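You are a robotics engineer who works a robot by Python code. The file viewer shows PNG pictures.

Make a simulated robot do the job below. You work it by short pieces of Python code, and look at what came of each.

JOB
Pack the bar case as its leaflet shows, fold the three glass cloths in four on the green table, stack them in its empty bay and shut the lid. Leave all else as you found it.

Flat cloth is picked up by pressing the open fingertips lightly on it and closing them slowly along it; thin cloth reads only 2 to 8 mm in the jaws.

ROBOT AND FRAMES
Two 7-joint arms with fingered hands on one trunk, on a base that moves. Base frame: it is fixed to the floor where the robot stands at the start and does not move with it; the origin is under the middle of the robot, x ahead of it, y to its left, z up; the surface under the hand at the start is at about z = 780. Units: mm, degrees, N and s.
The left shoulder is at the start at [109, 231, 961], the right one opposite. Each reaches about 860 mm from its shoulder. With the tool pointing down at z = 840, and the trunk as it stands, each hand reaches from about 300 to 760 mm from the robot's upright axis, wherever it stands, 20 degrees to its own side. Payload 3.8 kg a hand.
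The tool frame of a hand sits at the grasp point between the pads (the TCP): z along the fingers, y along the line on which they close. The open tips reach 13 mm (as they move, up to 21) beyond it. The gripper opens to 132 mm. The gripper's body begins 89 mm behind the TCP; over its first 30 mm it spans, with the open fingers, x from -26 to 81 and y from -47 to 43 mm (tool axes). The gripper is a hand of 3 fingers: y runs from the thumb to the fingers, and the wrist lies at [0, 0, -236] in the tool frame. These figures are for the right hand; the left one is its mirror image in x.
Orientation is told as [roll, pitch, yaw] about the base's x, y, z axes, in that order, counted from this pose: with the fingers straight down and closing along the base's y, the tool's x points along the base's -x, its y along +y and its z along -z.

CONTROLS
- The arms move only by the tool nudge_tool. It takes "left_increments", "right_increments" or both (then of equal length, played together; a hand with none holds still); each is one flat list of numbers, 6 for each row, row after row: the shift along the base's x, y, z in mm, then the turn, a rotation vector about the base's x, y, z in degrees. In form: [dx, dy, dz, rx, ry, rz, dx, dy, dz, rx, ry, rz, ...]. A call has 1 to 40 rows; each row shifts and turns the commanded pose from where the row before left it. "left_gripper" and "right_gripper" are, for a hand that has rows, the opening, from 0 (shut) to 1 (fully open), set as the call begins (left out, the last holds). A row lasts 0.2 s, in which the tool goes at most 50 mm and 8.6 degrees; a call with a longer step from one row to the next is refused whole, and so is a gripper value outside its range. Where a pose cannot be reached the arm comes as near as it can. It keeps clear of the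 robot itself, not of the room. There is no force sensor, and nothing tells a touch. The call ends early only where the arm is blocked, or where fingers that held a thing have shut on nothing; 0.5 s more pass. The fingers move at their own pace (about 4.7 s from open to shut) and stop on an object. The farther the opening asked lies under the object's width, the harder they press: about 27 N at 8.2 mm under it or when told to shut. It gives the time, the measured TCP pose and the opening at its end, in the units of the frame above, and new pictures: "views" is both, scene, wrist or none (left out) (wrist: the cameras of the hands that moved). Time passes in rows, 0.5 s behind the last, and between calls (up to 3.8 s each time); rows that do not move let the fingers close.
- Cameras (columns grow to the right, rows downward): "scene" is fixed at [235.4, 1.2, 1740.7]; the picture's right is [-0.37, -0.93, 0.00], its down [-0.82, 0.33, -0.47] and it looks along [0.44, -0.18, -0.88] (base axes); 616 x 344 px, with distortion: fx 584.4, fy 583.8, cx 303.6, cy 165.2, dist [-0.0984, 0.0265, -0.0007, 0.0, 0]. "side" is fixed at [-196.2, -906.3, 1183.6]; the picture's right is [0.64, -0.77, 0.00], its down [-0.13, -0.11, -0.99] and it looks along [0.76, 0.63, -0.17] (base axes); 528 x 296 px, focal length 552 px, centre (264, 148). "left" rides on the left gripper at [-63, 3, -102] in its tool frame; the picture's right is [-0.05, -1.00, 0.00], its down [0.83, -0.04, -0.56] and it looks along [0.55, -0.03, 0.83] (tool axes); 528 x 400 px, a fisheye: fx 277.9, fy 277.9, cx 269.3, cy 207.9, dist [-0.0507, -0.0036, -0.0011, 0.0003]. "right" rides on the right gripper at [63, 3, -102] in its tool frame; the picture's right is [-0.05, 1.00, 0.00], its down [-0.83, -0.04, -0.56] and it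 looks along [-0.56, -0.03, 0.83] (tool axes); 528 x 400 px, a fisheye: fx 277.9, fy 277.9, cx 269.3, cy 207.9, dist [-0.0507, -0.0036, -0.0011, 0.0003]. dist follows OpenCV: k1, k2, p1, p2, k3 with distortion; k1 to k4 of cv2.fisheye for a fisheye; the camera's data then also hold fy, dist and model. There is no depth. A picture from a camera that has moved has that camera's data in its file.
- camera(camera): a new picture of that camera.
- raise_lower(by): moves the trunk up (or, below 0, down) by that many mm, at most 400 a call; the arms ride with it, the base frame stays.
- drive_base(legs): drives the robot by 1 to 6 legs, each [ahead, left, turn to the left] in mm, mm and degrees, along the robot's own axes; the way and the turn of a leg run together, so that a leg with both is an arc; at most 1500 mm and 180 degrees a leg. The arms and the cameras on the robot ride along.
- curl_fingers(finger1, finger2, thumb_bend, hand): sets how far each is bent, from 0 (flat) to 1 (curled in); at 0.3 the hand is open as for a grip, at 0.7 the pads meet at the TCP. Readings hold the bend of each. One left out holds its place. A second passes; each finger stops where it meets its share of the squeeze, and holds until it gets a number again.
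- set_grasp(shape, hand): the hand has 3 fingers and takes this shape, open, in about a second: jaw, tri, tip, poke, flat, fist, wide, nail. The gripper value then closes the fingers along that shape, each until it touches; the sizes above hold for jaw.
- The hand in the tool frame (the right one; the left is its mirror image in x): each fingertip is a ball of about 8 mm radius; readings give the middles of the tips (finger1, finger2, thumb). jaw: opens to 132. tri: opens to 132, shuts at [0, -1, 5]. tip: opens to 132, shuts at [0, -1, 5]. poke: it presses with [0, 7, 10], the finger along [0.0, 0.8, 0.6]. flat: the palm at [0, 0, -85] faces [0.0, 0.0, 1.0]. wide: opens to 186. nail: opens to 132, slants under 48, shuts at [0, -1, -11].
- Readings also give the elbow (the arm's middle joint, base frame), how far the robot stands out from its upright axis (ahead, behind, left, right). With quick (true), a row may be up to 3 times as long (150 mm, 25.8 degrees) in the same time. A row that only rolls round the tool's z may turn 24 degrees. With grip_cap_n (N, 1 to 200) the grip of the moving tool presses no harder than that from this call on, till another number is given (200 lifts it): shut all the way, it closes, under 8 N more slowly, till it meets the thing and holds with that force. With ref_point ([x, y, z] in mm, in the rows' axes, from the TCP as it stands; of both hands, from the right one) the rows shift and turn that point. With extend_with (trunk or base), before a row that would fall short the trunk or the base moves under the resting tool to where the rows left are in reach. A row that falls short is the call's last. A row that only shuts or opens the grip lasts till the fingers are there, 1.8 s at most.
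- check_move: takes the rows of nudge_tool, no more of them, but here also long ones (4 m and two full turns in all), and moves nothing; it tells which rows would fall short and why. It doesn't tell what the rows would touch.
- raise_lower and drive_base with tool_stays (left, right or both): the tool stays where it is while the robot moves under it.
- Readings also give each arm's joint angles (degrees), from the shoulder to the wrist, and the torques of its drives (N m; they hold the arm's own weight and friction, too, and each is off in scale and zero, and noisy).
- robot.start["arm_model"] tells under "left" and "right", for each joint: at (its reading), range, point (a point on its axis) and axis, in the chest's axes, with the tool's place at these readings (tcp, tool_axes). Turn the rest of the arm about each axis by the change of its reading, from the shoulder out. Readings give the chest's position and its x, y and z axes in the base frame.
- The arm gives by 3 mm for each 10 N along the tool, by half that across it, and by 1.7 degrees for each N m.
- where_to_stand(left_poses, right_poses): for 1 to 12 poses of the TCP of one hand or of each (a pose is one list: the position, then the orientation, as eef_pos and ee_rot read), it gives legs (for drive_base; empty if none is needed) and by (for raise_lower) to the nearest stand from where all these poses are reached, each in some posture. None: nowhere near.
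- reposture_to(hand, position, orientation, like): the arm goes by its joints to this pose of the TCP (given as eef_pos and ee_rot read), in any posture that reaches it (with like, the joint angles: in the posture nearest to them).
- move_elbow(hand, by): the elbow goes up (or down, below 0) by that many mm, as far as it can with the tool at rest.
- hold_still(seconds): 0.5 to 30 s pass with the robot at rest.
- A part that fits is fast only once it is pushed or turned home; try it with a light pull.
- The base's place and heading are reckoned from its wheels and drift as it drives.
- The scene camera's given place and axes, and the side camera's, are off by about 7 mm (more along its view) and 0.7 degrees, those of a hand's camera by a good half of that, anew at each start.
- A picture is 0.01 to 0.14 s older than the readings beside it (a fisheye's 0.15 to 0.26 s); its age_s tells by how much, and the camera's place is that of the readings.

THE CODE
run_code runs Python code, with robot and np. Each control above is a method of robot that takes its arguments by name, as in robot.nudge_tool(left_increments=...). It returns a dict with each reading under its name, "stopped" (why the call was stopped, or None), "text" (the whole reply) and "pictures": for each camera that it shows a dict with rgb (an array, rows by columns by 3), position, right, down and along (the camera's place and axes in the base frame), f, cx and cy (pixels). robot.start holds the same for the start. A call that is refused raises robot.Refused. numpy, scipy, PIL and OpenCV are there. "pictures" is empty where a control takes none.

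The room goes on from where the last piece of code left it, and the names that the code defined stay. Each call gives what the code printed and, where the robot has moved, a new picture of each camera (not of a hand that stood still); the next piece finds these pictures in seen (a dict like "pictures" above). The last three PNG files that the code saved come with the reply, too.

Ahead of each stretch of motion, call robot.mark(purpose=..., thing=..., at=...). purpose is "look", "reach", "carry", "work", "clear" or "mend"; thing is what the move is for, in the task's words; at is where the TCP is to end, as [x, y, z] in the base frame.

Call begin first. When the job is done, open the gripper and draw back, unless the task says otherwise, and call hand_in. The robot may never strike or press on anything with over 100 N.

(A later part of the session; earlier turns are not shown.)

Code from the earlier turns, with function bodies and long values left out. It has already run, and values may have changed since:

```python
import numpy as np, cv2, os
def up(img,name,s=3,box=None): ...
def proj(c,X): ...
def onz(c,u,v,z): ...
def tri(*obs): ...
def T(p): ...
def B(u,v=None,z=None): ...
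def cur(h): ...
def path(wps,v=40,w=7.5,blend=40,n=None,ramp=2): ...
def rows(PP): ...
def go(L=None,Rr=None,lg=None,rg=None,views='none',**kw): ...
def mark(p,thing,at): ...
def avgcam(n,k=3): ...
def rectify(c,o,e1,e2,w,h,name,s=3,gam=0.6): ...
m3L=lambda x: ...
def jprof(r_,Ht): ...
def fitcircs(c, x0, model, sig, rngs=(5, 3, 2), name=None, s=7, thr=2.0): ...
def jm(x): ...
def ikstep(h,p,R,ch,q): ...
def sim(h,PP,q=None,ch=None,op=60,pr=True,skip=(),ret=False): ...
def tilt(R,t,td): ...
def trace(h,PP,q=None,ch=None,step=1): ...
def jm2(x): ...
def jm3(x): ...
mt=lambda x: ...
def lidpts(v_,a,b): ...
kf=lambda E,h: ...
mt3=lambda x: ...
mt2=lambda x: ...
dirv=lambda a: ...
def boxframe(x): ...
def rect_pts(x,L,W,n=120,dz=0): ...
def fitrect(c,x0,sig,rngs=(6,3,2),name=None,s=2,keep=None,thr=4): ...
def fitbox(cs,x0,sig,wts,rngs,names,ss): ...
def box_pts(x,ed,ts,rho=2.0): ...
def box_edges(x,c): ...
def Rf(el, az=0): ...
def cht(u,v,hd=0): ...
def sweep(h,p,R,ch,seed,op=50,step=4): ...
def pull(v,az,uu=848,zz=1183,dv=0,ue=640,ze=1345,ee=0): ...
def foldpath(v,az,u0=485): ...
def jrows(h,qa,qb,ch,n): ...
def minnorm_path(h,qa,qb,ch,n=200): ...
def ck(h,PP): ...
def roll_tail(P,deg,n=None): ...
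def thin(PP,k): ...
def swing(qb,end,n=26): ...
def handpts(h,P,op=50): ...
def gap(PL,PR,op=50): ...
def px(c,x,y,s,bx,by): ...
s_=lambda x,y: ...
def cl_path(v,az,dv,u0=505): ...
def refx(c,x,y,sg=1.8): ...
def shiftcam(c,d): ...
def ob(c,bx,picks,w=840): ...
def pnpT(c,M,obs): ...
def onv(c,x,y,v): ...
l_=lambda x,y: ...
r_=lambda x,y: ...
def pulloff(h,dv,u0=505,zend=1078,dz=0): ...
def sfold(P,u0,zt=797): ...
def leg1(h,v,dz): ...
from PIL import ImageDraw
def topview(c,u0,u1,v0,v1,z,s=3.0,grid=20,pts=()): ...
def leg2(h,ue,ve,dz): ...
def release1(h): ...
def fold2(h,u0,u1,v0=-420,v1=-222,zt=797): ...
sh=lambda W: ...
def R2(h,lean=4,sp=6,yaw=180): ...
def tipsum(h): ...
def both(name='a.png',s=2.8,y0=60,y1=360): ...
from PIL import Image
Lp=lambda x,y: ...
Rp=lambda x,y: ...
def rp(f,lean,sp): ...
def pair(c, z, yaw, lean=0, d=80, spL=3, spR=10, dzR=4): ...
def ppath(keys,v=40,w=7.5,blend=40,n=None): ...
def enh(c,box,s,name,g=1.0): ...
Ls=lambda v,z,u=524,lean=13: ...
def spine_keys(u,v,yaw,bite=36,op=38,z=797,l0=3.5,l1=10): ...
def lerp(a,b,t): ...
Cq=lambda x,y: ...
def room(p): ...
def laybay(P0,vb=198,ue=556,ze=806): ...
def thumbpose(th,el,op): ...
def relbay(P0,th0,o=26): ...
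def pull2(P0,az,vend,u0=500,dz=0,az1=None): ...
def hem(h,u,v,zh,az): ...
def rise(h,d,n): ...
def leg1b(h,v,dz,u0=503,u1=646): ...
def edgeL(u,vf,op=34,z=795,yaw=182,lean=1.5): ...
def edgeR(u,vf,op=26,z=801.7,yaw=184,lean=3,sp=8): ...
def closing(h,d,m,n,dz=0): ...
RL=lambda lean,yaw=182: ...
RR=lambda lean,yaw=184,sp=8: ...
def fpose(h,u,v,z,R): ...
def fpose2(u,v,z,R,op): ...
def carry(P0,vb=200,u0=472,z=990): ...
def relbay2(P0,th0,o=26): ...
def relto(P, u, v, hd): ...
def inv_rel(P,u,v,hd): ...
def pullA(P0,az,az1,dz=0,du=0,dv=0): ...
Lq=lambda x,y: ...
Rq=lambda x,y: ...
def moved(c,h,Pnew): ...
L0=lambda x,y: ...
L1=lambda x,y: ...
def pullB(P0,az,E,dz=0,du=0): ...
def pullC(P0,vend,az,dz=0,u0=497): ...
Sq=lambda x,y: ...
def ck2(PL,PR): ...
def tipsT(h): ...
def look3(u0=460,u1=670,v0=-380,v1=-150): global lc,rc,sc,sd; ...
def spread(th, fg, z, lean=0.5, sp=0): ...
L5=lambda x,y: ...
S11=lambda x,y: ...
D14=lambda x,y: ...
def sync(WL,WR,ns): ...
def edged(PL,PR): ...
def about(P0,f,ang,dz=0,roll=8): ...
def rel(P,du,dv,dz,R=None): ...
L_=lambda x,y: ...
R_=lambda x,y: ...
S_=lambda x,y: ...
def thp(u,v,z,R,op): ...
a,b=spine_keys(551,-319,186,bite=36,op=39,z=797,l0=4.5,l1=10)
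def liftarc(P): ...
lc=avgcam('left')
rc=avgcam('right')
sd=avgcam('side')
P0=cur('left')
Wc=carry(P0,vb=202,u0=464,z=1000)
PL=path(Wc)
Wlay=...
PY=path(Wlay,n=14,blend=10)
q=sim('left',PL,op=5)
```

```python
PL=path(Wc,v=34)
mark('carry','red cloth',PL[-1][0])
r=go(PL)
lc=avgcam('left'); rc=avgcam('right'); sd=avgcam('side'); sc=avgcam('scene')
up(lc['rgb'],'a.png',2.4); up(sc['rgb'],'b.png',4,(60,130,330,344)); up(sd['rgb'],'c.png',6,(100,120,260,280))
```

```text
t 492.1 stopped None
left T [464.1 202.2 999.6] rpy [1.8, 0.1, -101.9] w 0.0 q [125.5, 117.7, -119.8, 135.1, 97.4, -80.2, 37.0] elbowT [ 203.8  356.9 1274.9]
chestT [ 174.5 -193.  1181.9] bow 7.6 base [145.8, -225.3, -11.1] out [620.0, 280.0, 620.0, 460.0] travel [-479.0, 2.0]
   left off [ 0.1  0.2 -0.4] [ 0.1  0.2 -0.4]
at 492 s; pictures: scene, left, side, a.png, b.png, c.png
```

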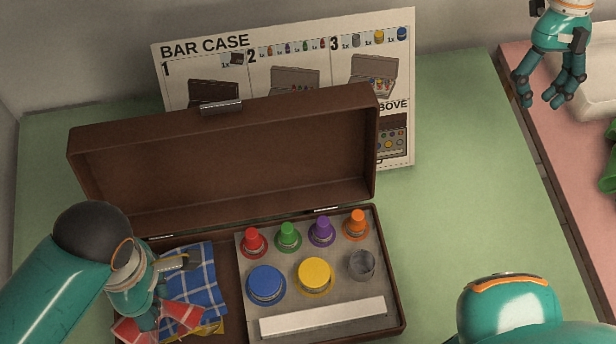

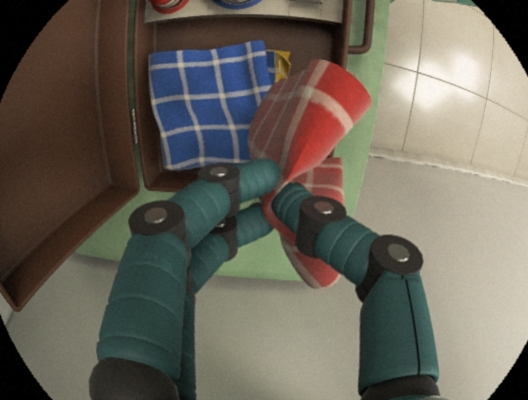

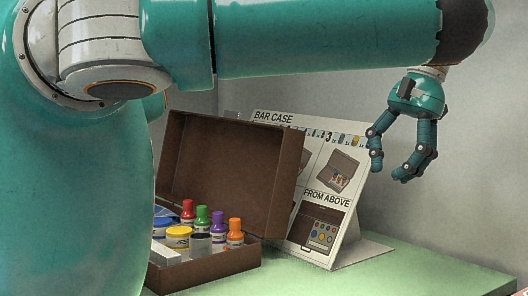

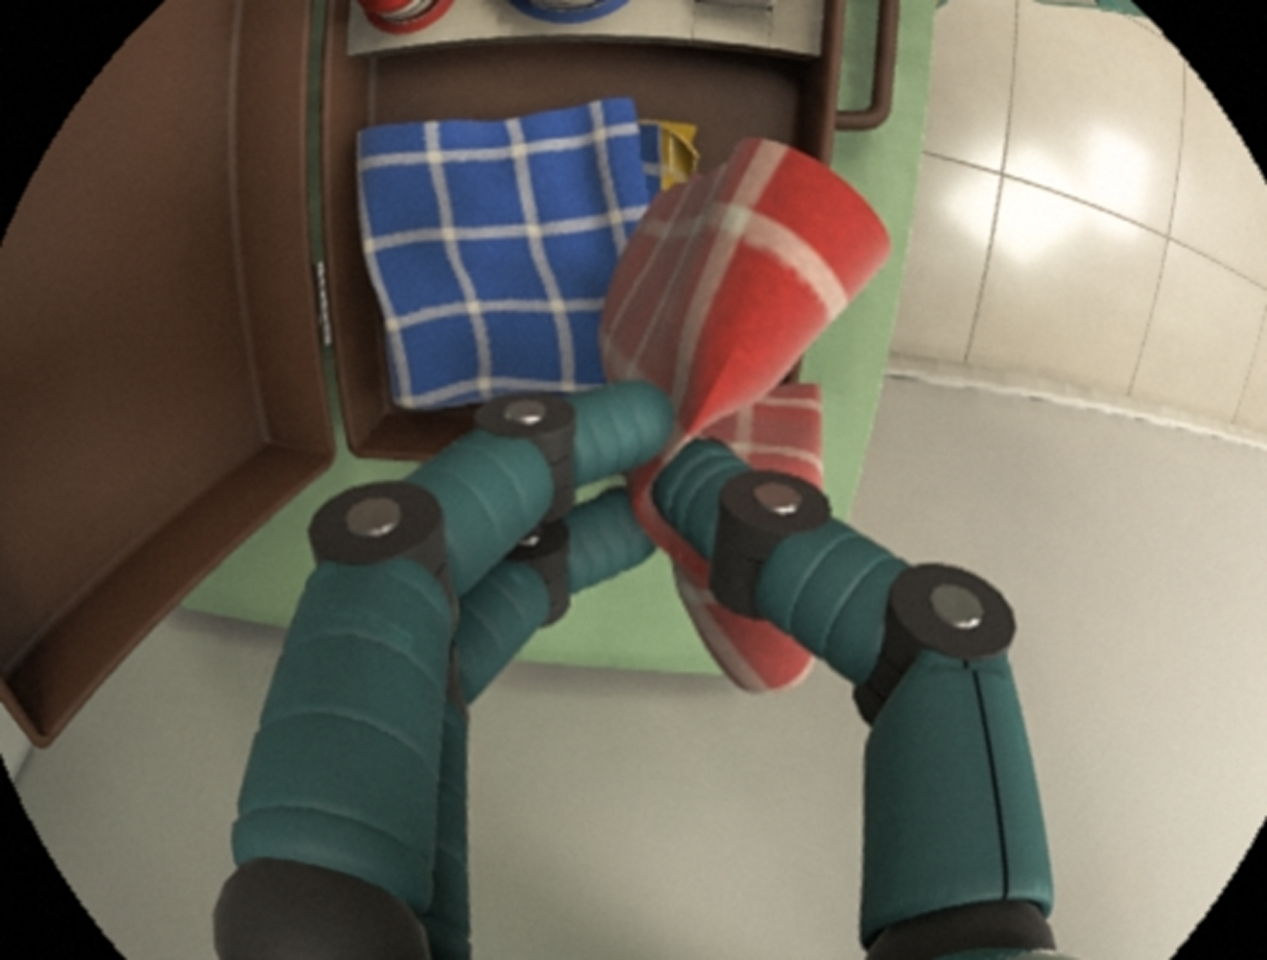

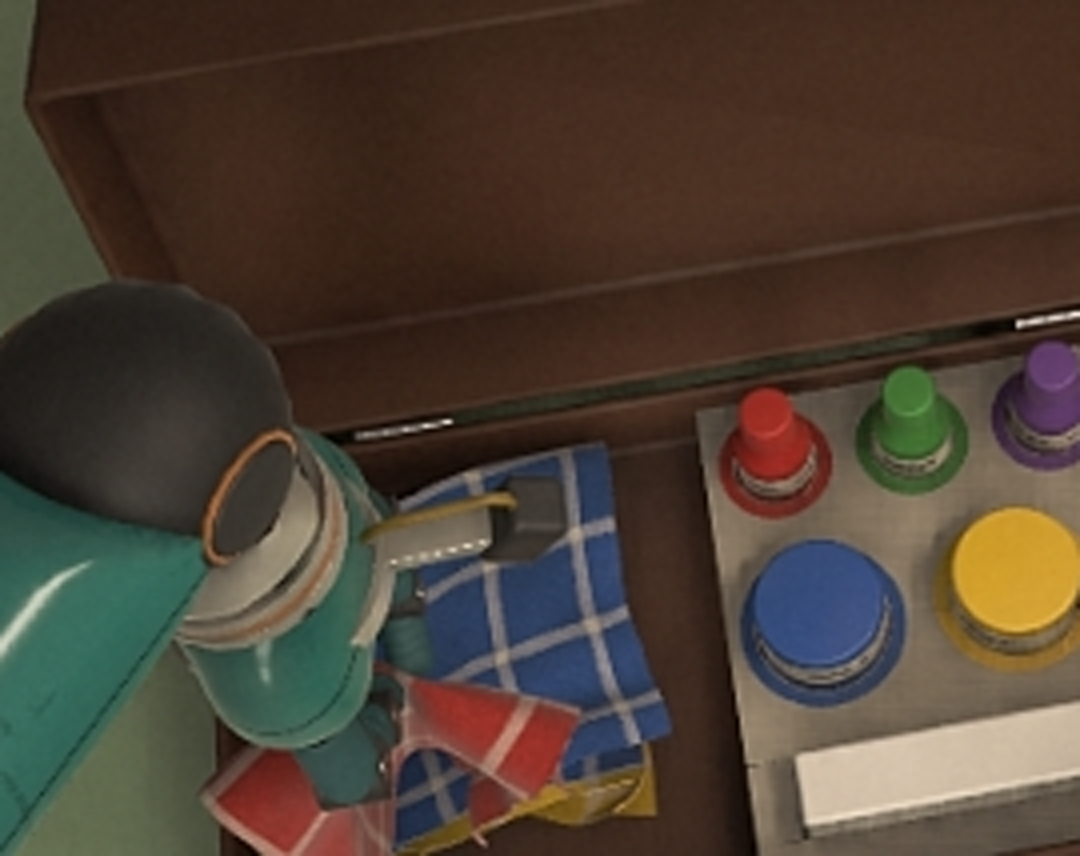

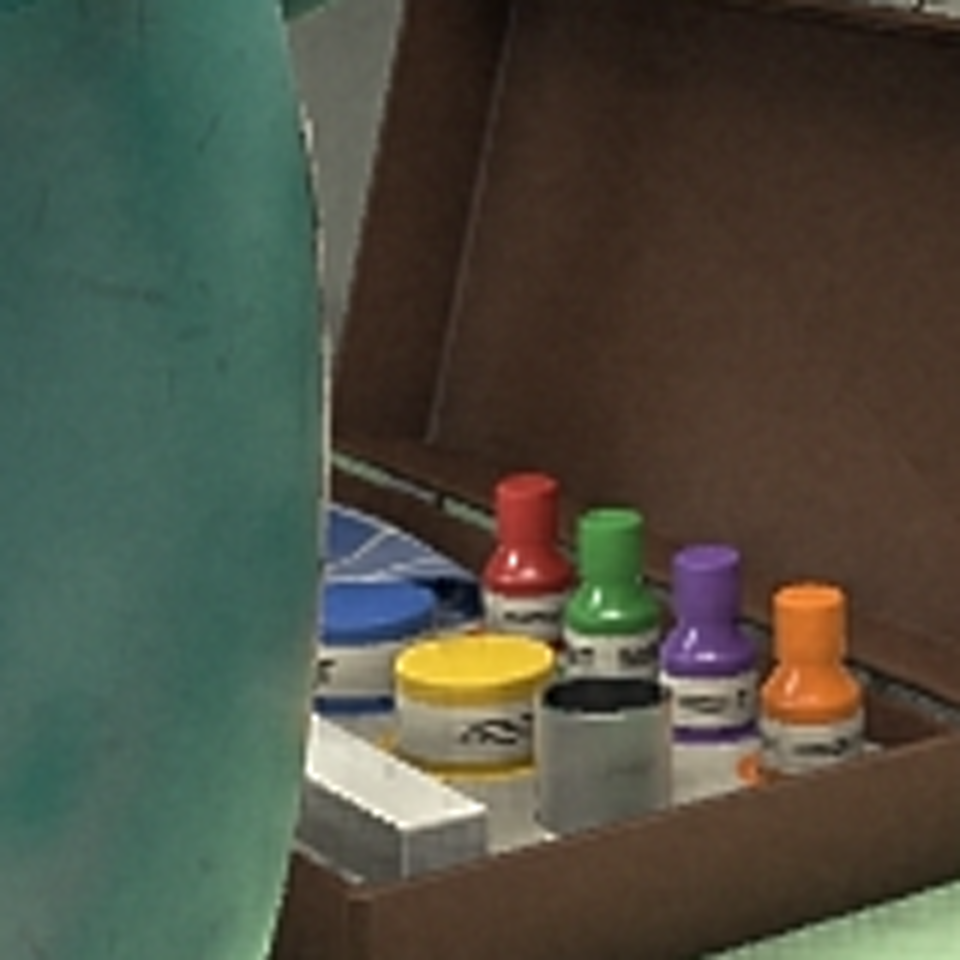

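```python
L_=lambda x,y: px(lc,x,y,2.4,0,0); C_=lambda x,y: px(sc,x,y,4,60,130)
for nm,o in [('left low corner',L_(821,385)),('mid bulge',L_(603,320)),('right low',L_(668,187))]:
    print(nm,[T(onz(*o,z)) for z in (862,880)])
print('scene right low',T(onz(*C_(480,845),865)))
for nm,obs in [('blue far right',(L_(360,131),C_(603,445))),('blue near right',(L_(633,99),C_(670,733))),('x',(L_(434,156),C_(575,527))),('x',(L_(518,149),C_(587,620))),('x',(L_(447,232),C_(492,568))),('x',(L_(531,230),C_(502,660))),('x',(L_(600,136),C_(623,714))),('spine right end',(L_(885,240),C_(560,790)))]:
    X,e=tri(*obs); print(nm,T(X),e)
topview(lc,380,640,60,330,815,s=3).save('a.png')
```

```text
left low corner [array([398.2, 237. , 862. ]), array([403.3, 229.4, 880. ])]
mid bulge [array([485.3, 216.5, 862. ]), array([483.9, 210.4, 880. ])]
right low [array([464. , 163.7, 862. ]), array([464.1, 161.6, 880. ])]
scene right low [432.9 197.5 865. ]
blue far right [599.4 138.2 822.8] [0.0, 0.0]
blue near right [481.5 129.1 792.4] [0.4, 0.4]
x [561.2 152.9 832.4] [0.9, 0.9]
x [527.1 153.3 818.4] [0.6, 0.6]
x [576.6 199.5 763.5] [1.5, 1.5]
x [528.5 196.3 780.6] [0.7, 0.7]
x [496.6 148.4 778.9] [0.2, 0.2]
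spine right end [421.  153.8 973.4] [2.7, 2.7]
at 492 s; pictures: a.png
```

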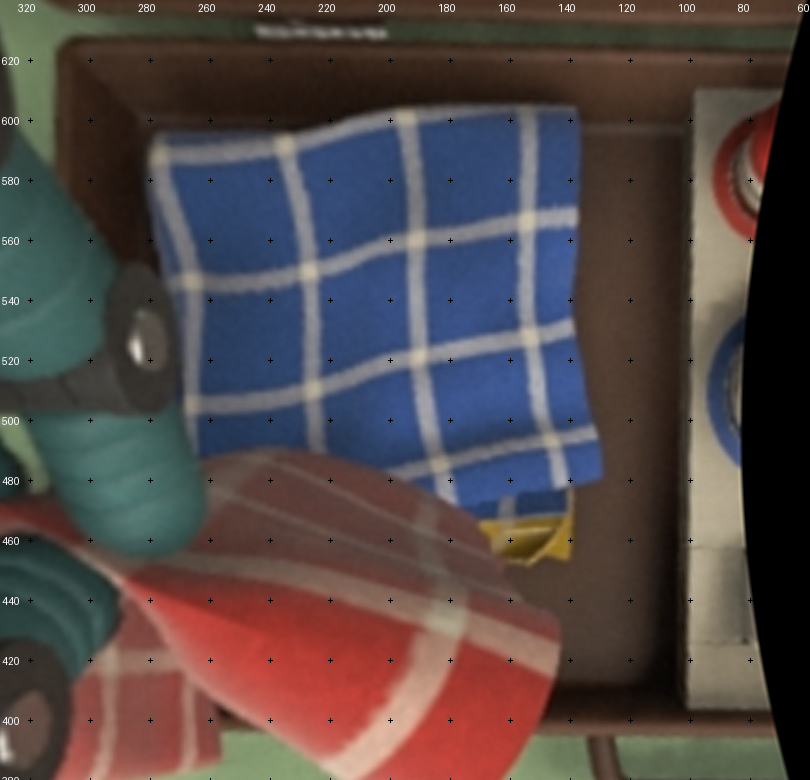

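```python
P0=cur('left')
Wlay=[P0]+[(B(u,202,z),Rf(el)) for u,z,el in((480,982,-90),(481,952,-92),(494,926,-95))]
PL=path(Wlay,n=8,blend=12)
sim('left',PL,op=5)
mark('carry','red cloth',B(550,202,843))
r=go(PL)
def lookbay(s=2.4):
    global lc,rc,sd,sc
    lc=avgcam('left'); sd=avgcam('side'); sc=avgcam('scene'); rc=avgcam('right')
    up(lc['rgb'],'a.png',s); up(sc['rgb'],'b.png',4,(60,130,330,344)); up(rc['rgb'],'c.png',8,(0,90,130,210))
lookbay()
```

```text
left 8 rows err 0.0 q [ 115.  101. -126.  124.   98.  -66.   37.] elb [ 289.  343. 1298.] margin [ 45.  30.  20.  10.  66.  36. 134.] dq 3 {}
t 494.1 stopped None
left T [494.2 201.1 926.3] rpy [-4.9, -0.3, -101.2] w 0.0 q [114.5, 101.2, -125.7, 124.5, 98.1, -66.2, 37.0] elbowT [ 287.4  343.1 1297.1]
chestT [ 174.6 -193.  1181.9] bow 7.6 base [145.8, -225.3, -11.1] out [620.0, 280.0, 610.0, 460.0] travel [-479.0, 2.0]
   left off [ 0.2 -0.9  0.3] [-0.3 -0.   0.3]
at 494 s; pictures: scene, left, side, a.png, b.png, c.png
```

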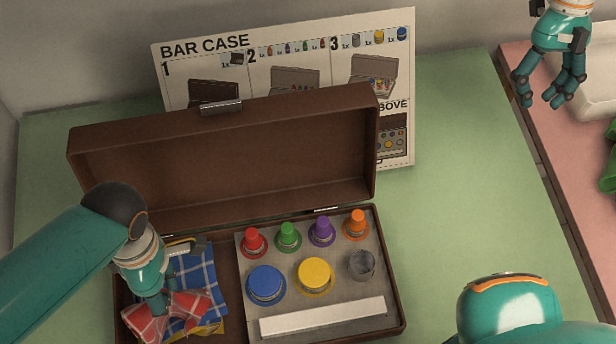

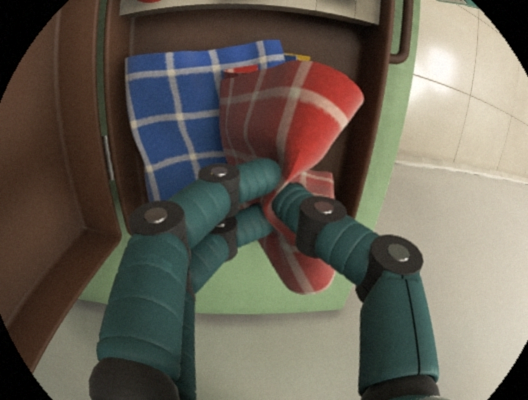

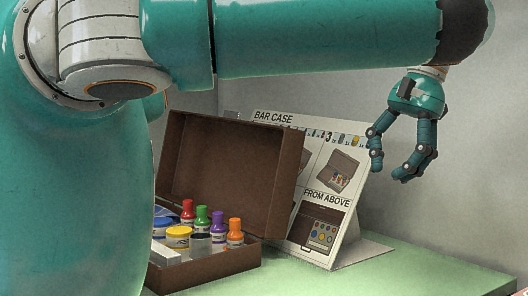

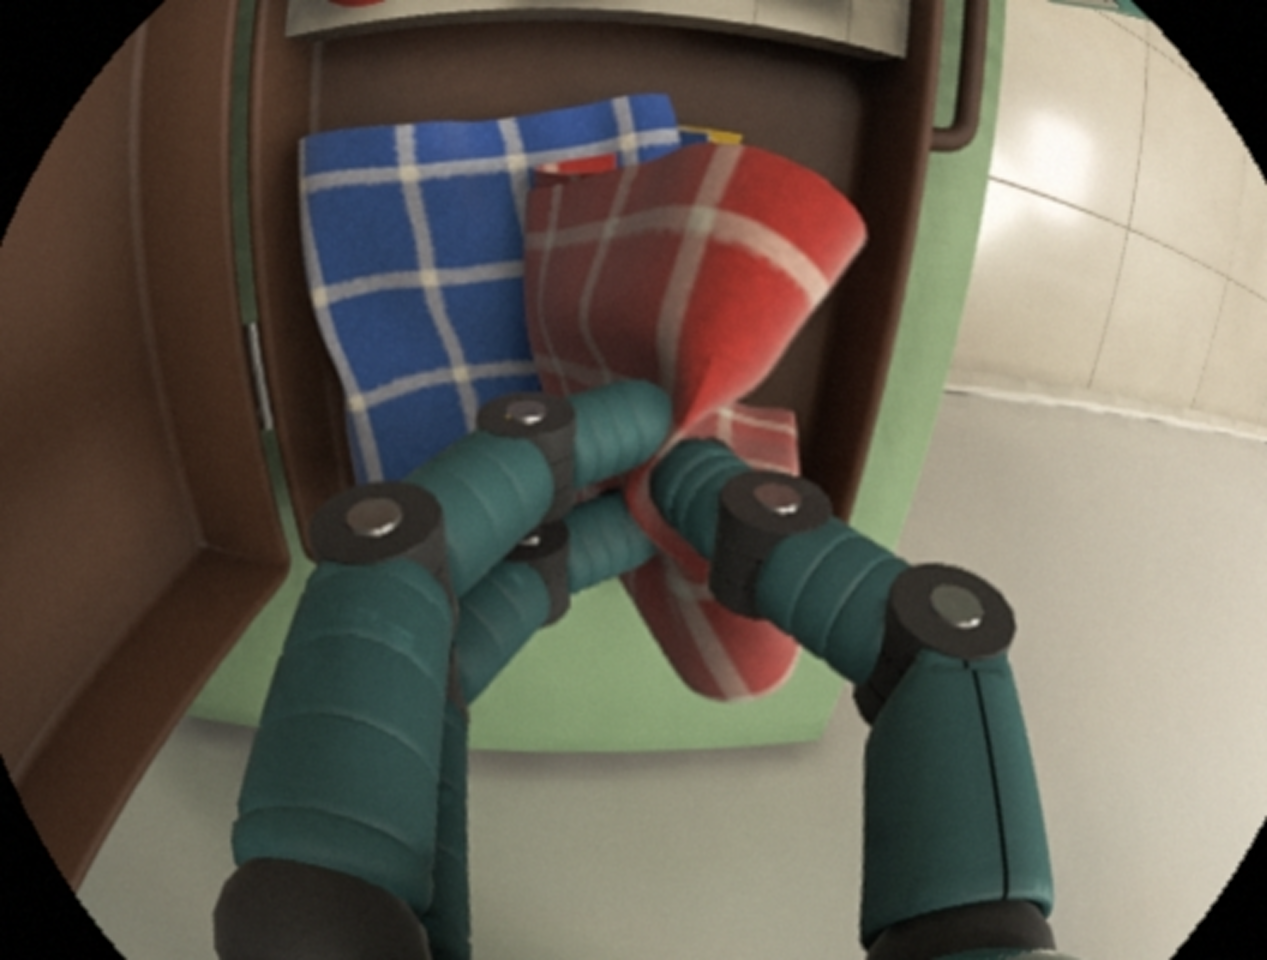

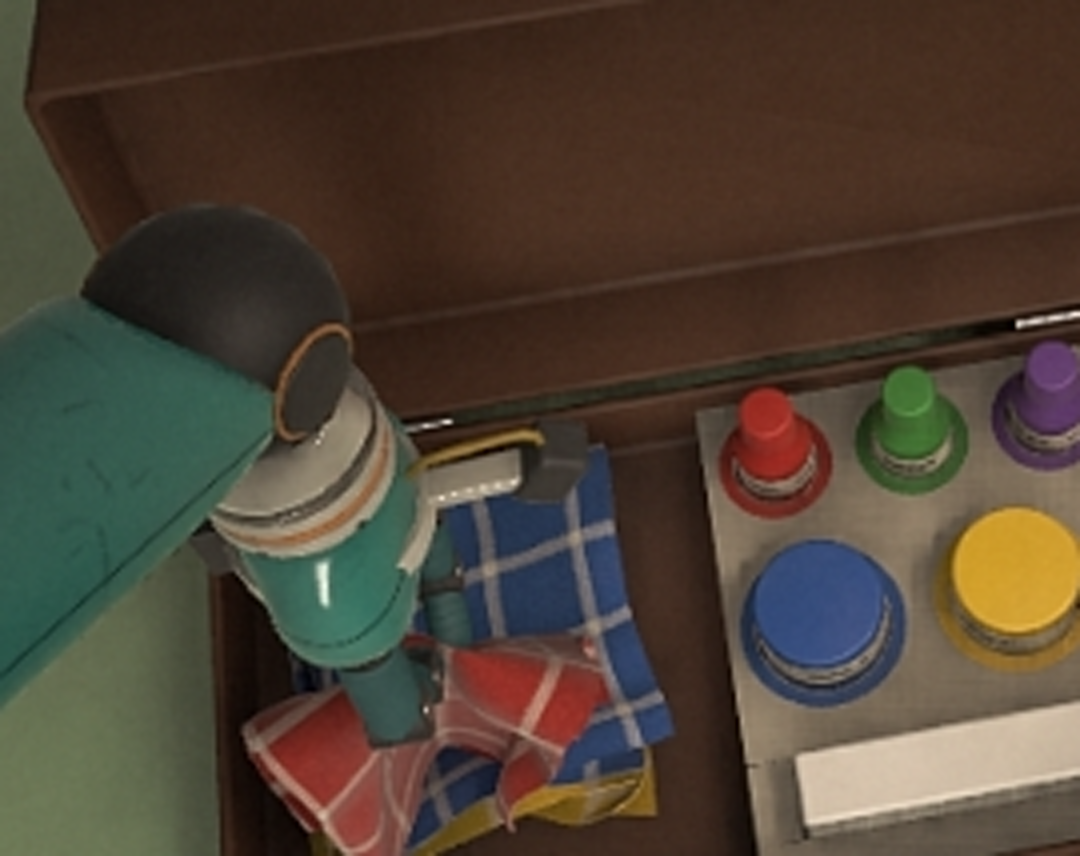

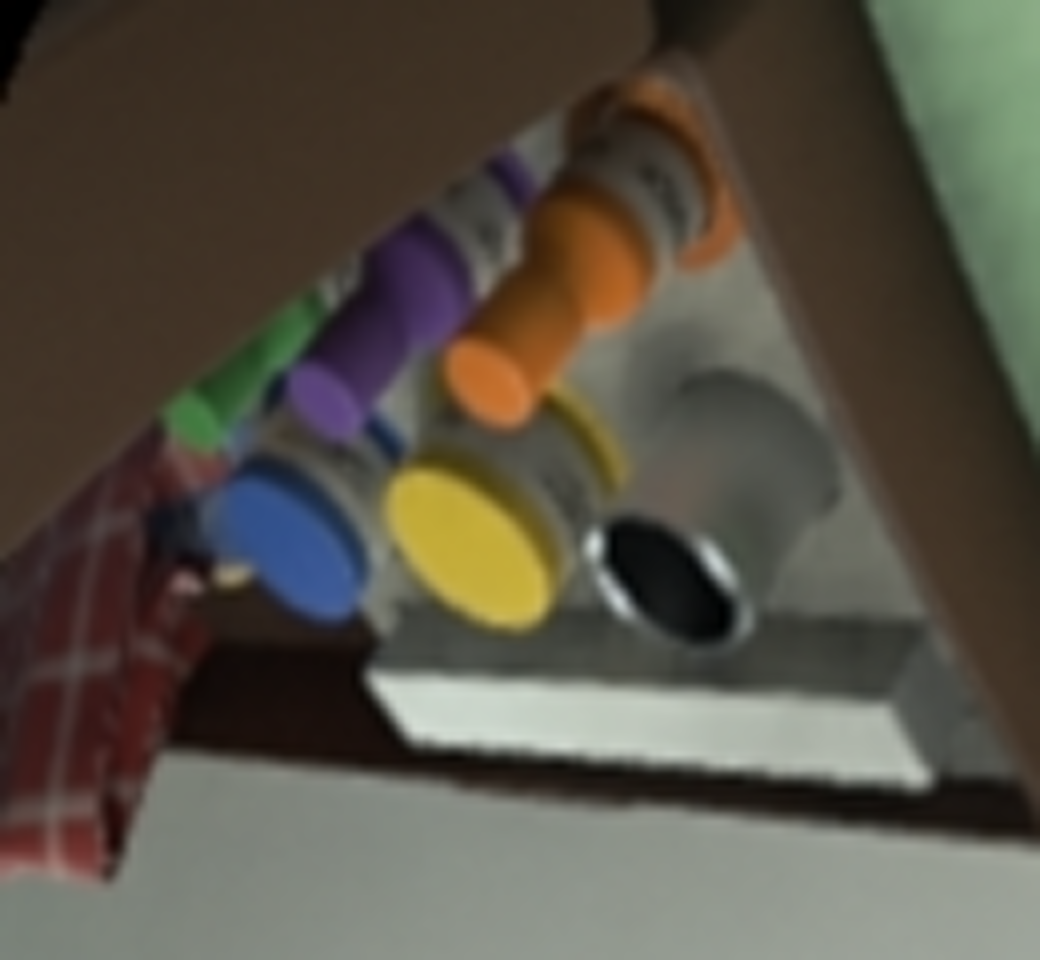

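```python
for nm,o,zs in [('foot end',L_(616,160),(805,815,825)),('foot bend',L_(531,172),(815,825,835)),('bulge',L_(527,260),(815,830,845)),('left low corner',L_(795,412),(800,815,830,845))]:
    print(nm,[T(onz(*o,z)) for z in zs])
print([T(onz(*C_(512,830),z)) for z in (800,815,830,845)])
X,e=tri(C_(512,830),px(rc,188,580,8,0,90)); print(T(X),e)
X,e=tri(C_(590,642),L_(545,170)); print(T(X),e)
up(lc['rgb'],'a.png',7,(200,40,370,200))
```

```text
foot end [array([498.1, 151.2, 805. ]), array([498.6, 150.5, 815. ]), array([499.1, 149.8, 825. ])]
foot bend [array([525. , 154.8, 815. ]), array([524.3, 153.9, 825. ]), array([523.5, 153. , 835. ])]
bulge [array([525.7, 184.6, 815. ]), array([524.6, 181.1, 830. ]), array([523.4, 177.7, 845. ])]
left low corner [array([422.3, 245.3, 800. ]), array([428. , 238.1, 815. ]), array([433.7, 230.9, 830. ]), array([439.4, 223.7, 845. ])]
[array([451.9, 195.5, 800. ]), array([448.3, 193.1, 815. ]), array([444.7, 190.8, 830. ]), array([441.2, 188.4, 845. ])]
[461.3 201.2 808.8] [13.0, 13.0]
[521.  154.9 807. ] [0.0, 0.0]
at 494 s; pictures: a.png
```

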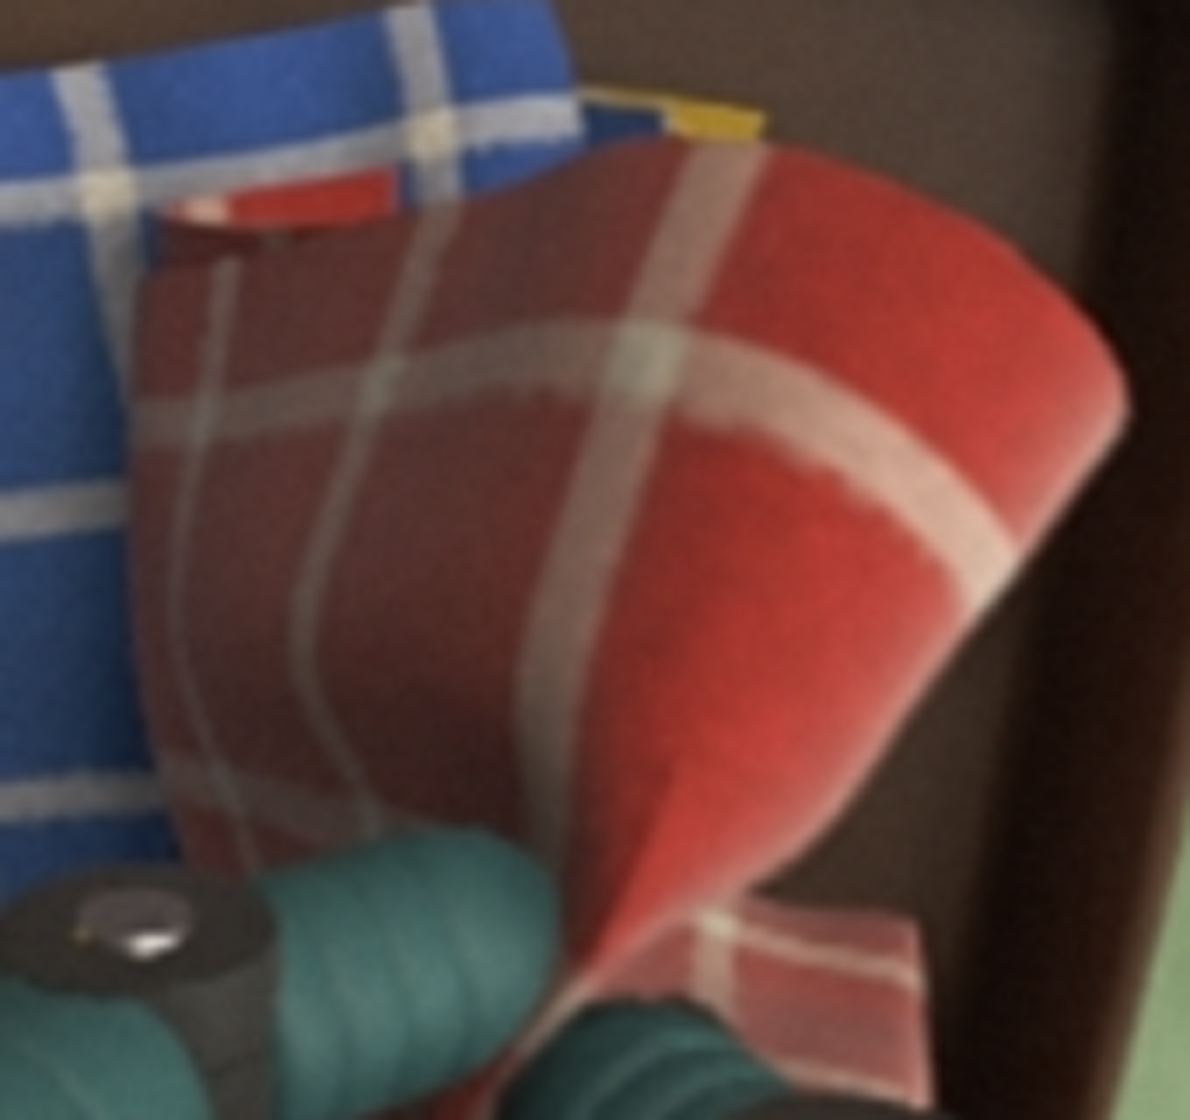

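```python
P0=cur('left')
W=[P0]+[(B(u,202,z),Rf(el)) for u,z,el in((490,950,-97),(474,957,-100),(458,954,-102),(456,938,-102))]
PL=path(W,n=9,blend=12)
sim('left',PL,op=5); print(robot.check_move(left_increments=rows(PL))['text'][:200])
mark('carry','red cloth',B(550,202,843))
r=go(PL)
lookbay()
```

```text
left 9 rows err 0.0 q [ 116.  103. -126.  126.  102.  -74.   36.] elb [ 276.  346. 1296.] margin [ 52.  43.  21.  18.  60.  39. 135.] dq 3 {}
every row is in reach
left fingertips at the last pose, as now bent (base frame): [[488.0, 95.0, 932.0], [494.0, 118.0, 932.0], [480.0, 109.0, 935.0]]
t 496.4 stopped None
left T [455.4 202.5 938.1] rpy [-12.1, 0.3, -101.8] w 0.0 q [114.5, 103.4, -124.0, 126.6, 101.8, -74.5, 35.8] elbowT [ 276.4  346.2 1295.2]
chestT [ 174.4 -192.9 1181.9] bow 7.6 base [145.8, -225.3, -11.1] out [620.0, 280.0, 620.0, 460.0] travel [-479.0, 2.0]
   left off [-0.6  0.5  0.1] [ 0.3  0.  -0.3]
at 497 s; pictures: scene, left, side, a.png, b.png, c.png
```

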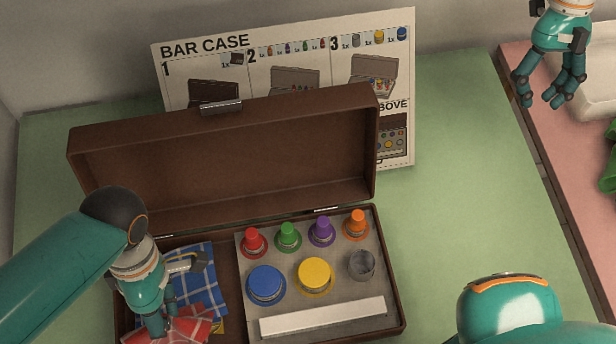

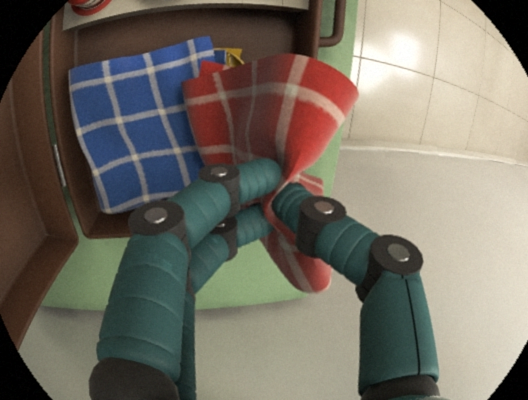

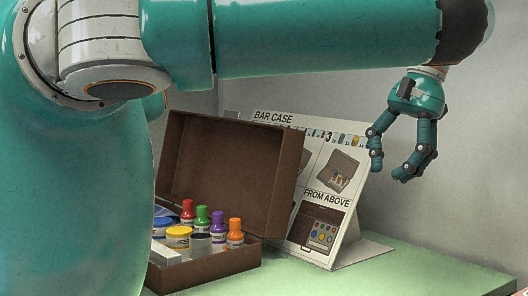

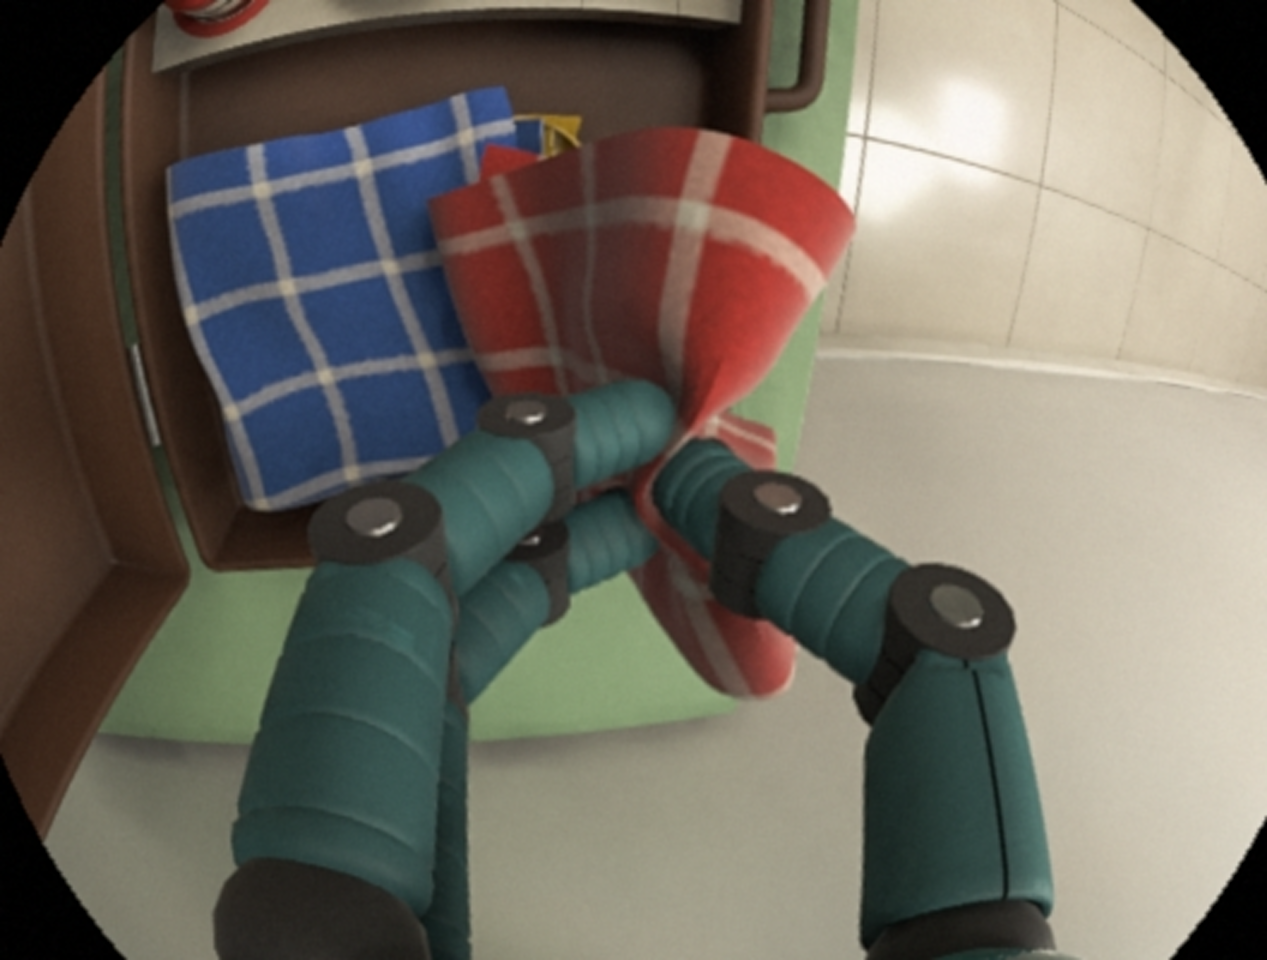

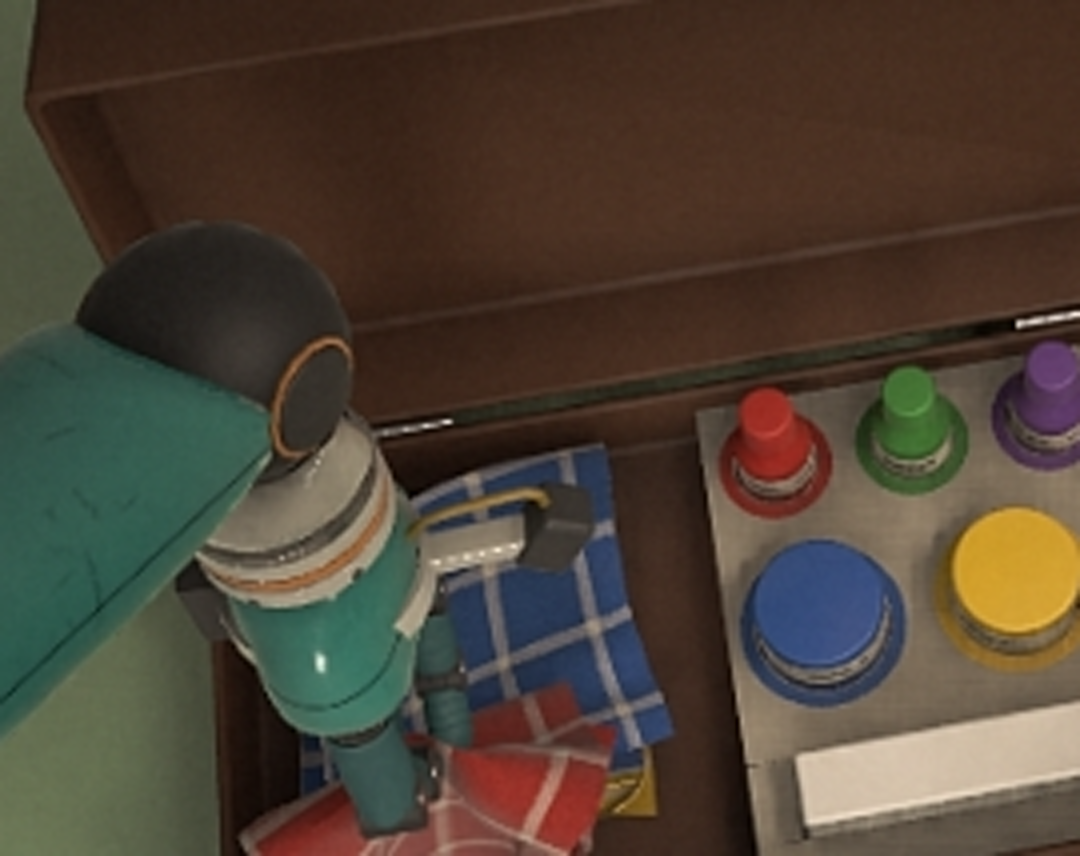

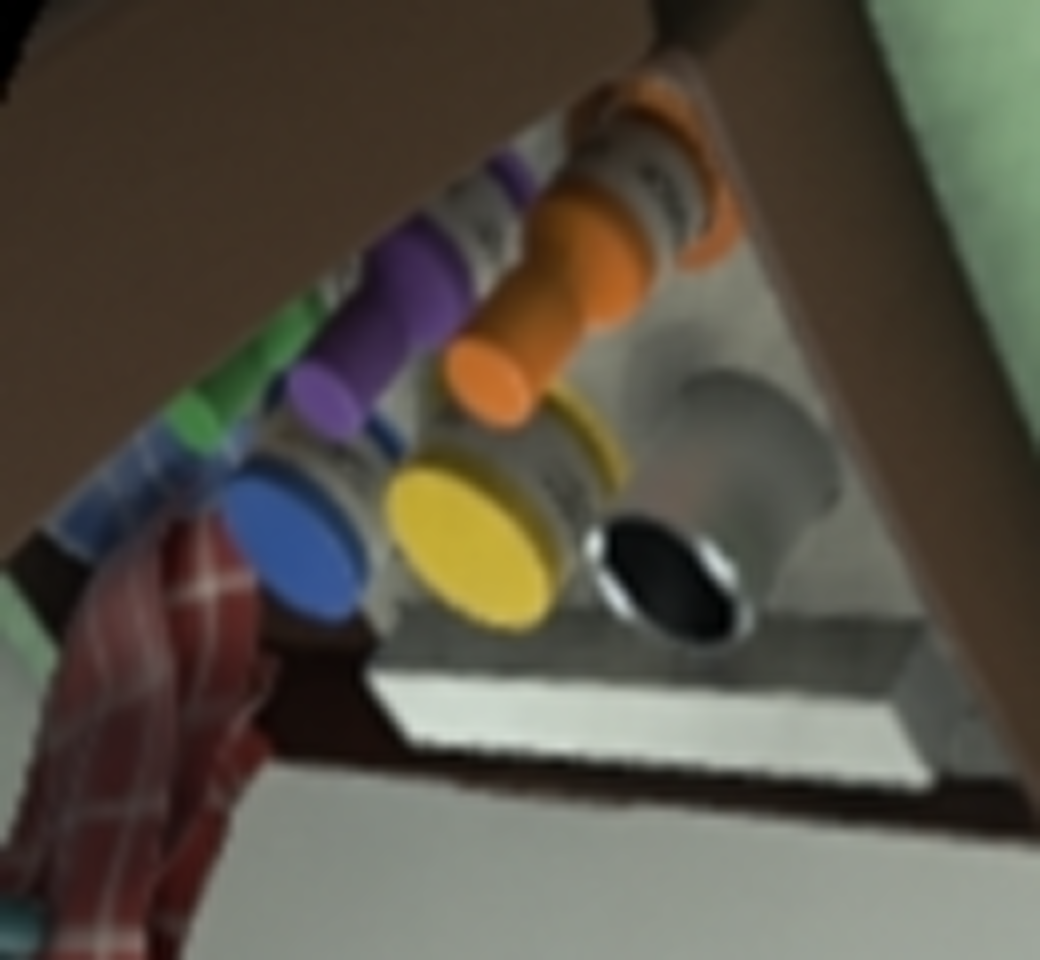

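```python
for nm,o,zs in [('foot end',L_(431,202),(805,815,825)),('2nd layer corner',L_(487,147),(800,815,825)),('foot left',L_(495,392),(805,815,830)),('left low corner',L_(775,430),(800,815,830,845))]:
    print(nm,[T(onz(*o,z)) for z in zs])
X,e=tri(C_(568,684),L_(431,202)); print(T(X),e)
up(lc['rgb'],'a.png',6,(160,40,370,210))
# near wall rim in the left picture
im=Image.fromarray(cv2.resize(lc['rgb'],None,fx=2.4,fy=2.4)); d=ImageDraw.Draw(im)
for u in (394,400):
    q=proj(lc,np.array([B(u+3,v,835) for v in range(100,300,10)])); d.line([tuple((p+0.5)*2.4) for p in q],fill=(255,255,0))
im.save('b.png')
```

```text
foot end [array([504.8, 167.5, 805. ]), array([503.8, 166.2, 815. ]), array([502.8, 164.8, 825. ])]
2nd layer corner [array([485.4, 149.4, 800. ]), array([485.2, 148.5, 815. ]), array([485.1, 147.9, 825. ])]
foot left [array([484.5, 242.4, 805. ]), array([484.4, 237.8, 815. ]), array([484.2, 230.9, 830. ])]
left low corner [array([365. , 269.1, 800. ]), array([372.4, 260.6, 815. ]), array([379.8, 252.2, 830. ]), array([387.2, 243.7, 845. ])]
[504.2 166.1 810.5] [0.7, 0.7]
at 497 s; pictures: a.png, b.png
```

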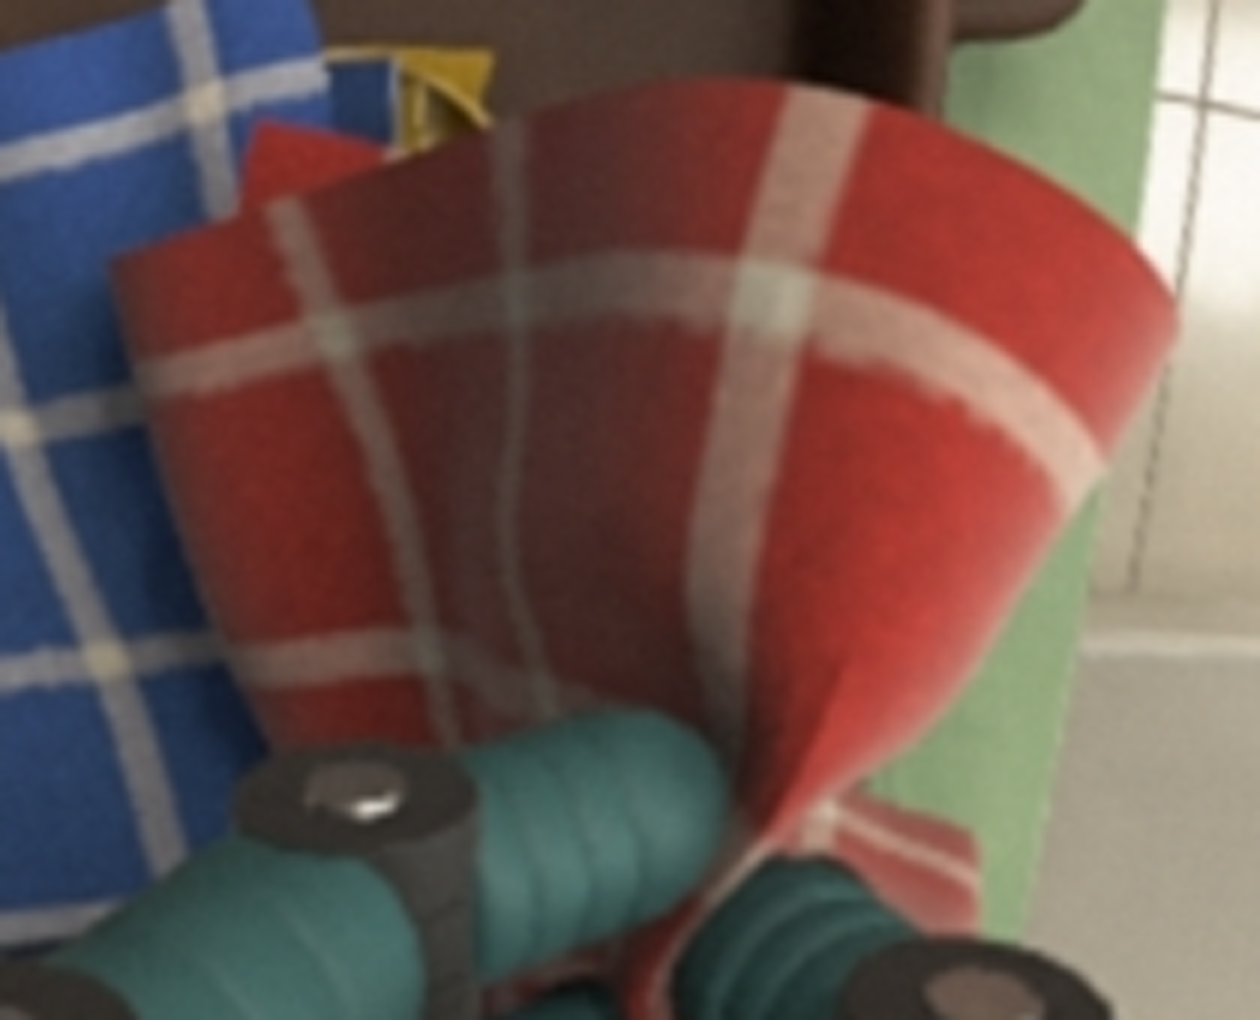

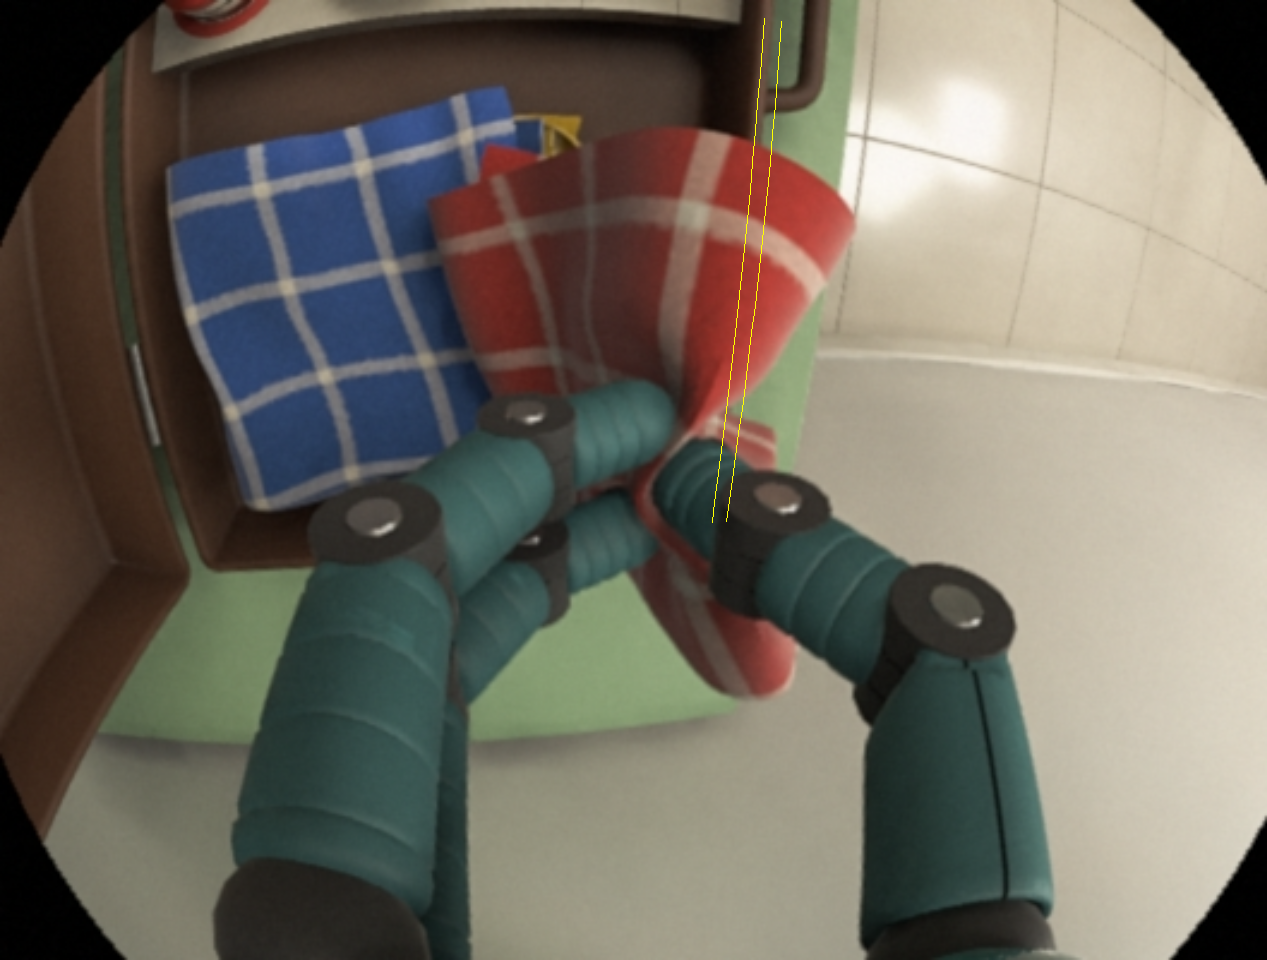

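```python
P0=cur('left')
K=lambda u,z,el,v=203: (B(u,v,z),Rf(el))
PL=[P0]+[K(*k) for k in((455,948,-102),(454,963,-101),(454,973,-100),(454,975,-100),(454,972,-100),(455,963,-99),(457,951,-99),(460,940,-98),(464,932,-98))]
sim('left',PL,op=5); print(robot.check_move(left_increments=rows(PL))['text'][:200])
mark('carry','red cloth',B(550,202,843))
r=go(PL)
lookbay()
```

```text
left 9 rows err 0.0 q [ 115.  105. -125.  128.   98.  -71.   37.] elb [ 268.  348. 1293.] margin [ 51.  39.  22.  15.  60.  34. 135.] dq 3 {}
every row is in reach
left fingertips at the last pose, as now bent (base frame): [[497.0, 94.0, 926.0], [503.0, 117.0, 926.0], [488.0, 108.0, 929.0]]
t 499.1 stopped None
left T [464.4 202.4 932.1] rpy [-8.2, -0.3, -101.6] w 0.0 q [112.1, 104.9, -122.3, 127.6, 99.0, -71.0, 36.3] elbowT [ 268.9  348.5 1292. ]
chestT [ 174.9 -193.1 1182.1] bow 7.6 base [145.9, -225.3, -11.1] out [620.0, 280.0, 620.0, 460.0] travel [-479.0, 2.0]
   left off [ 0.4 -0.6  0.1] [-0.3  0.3 -0.1]
at 499 s; pictures: scene, left, side, a.png, b.png, c.png
```

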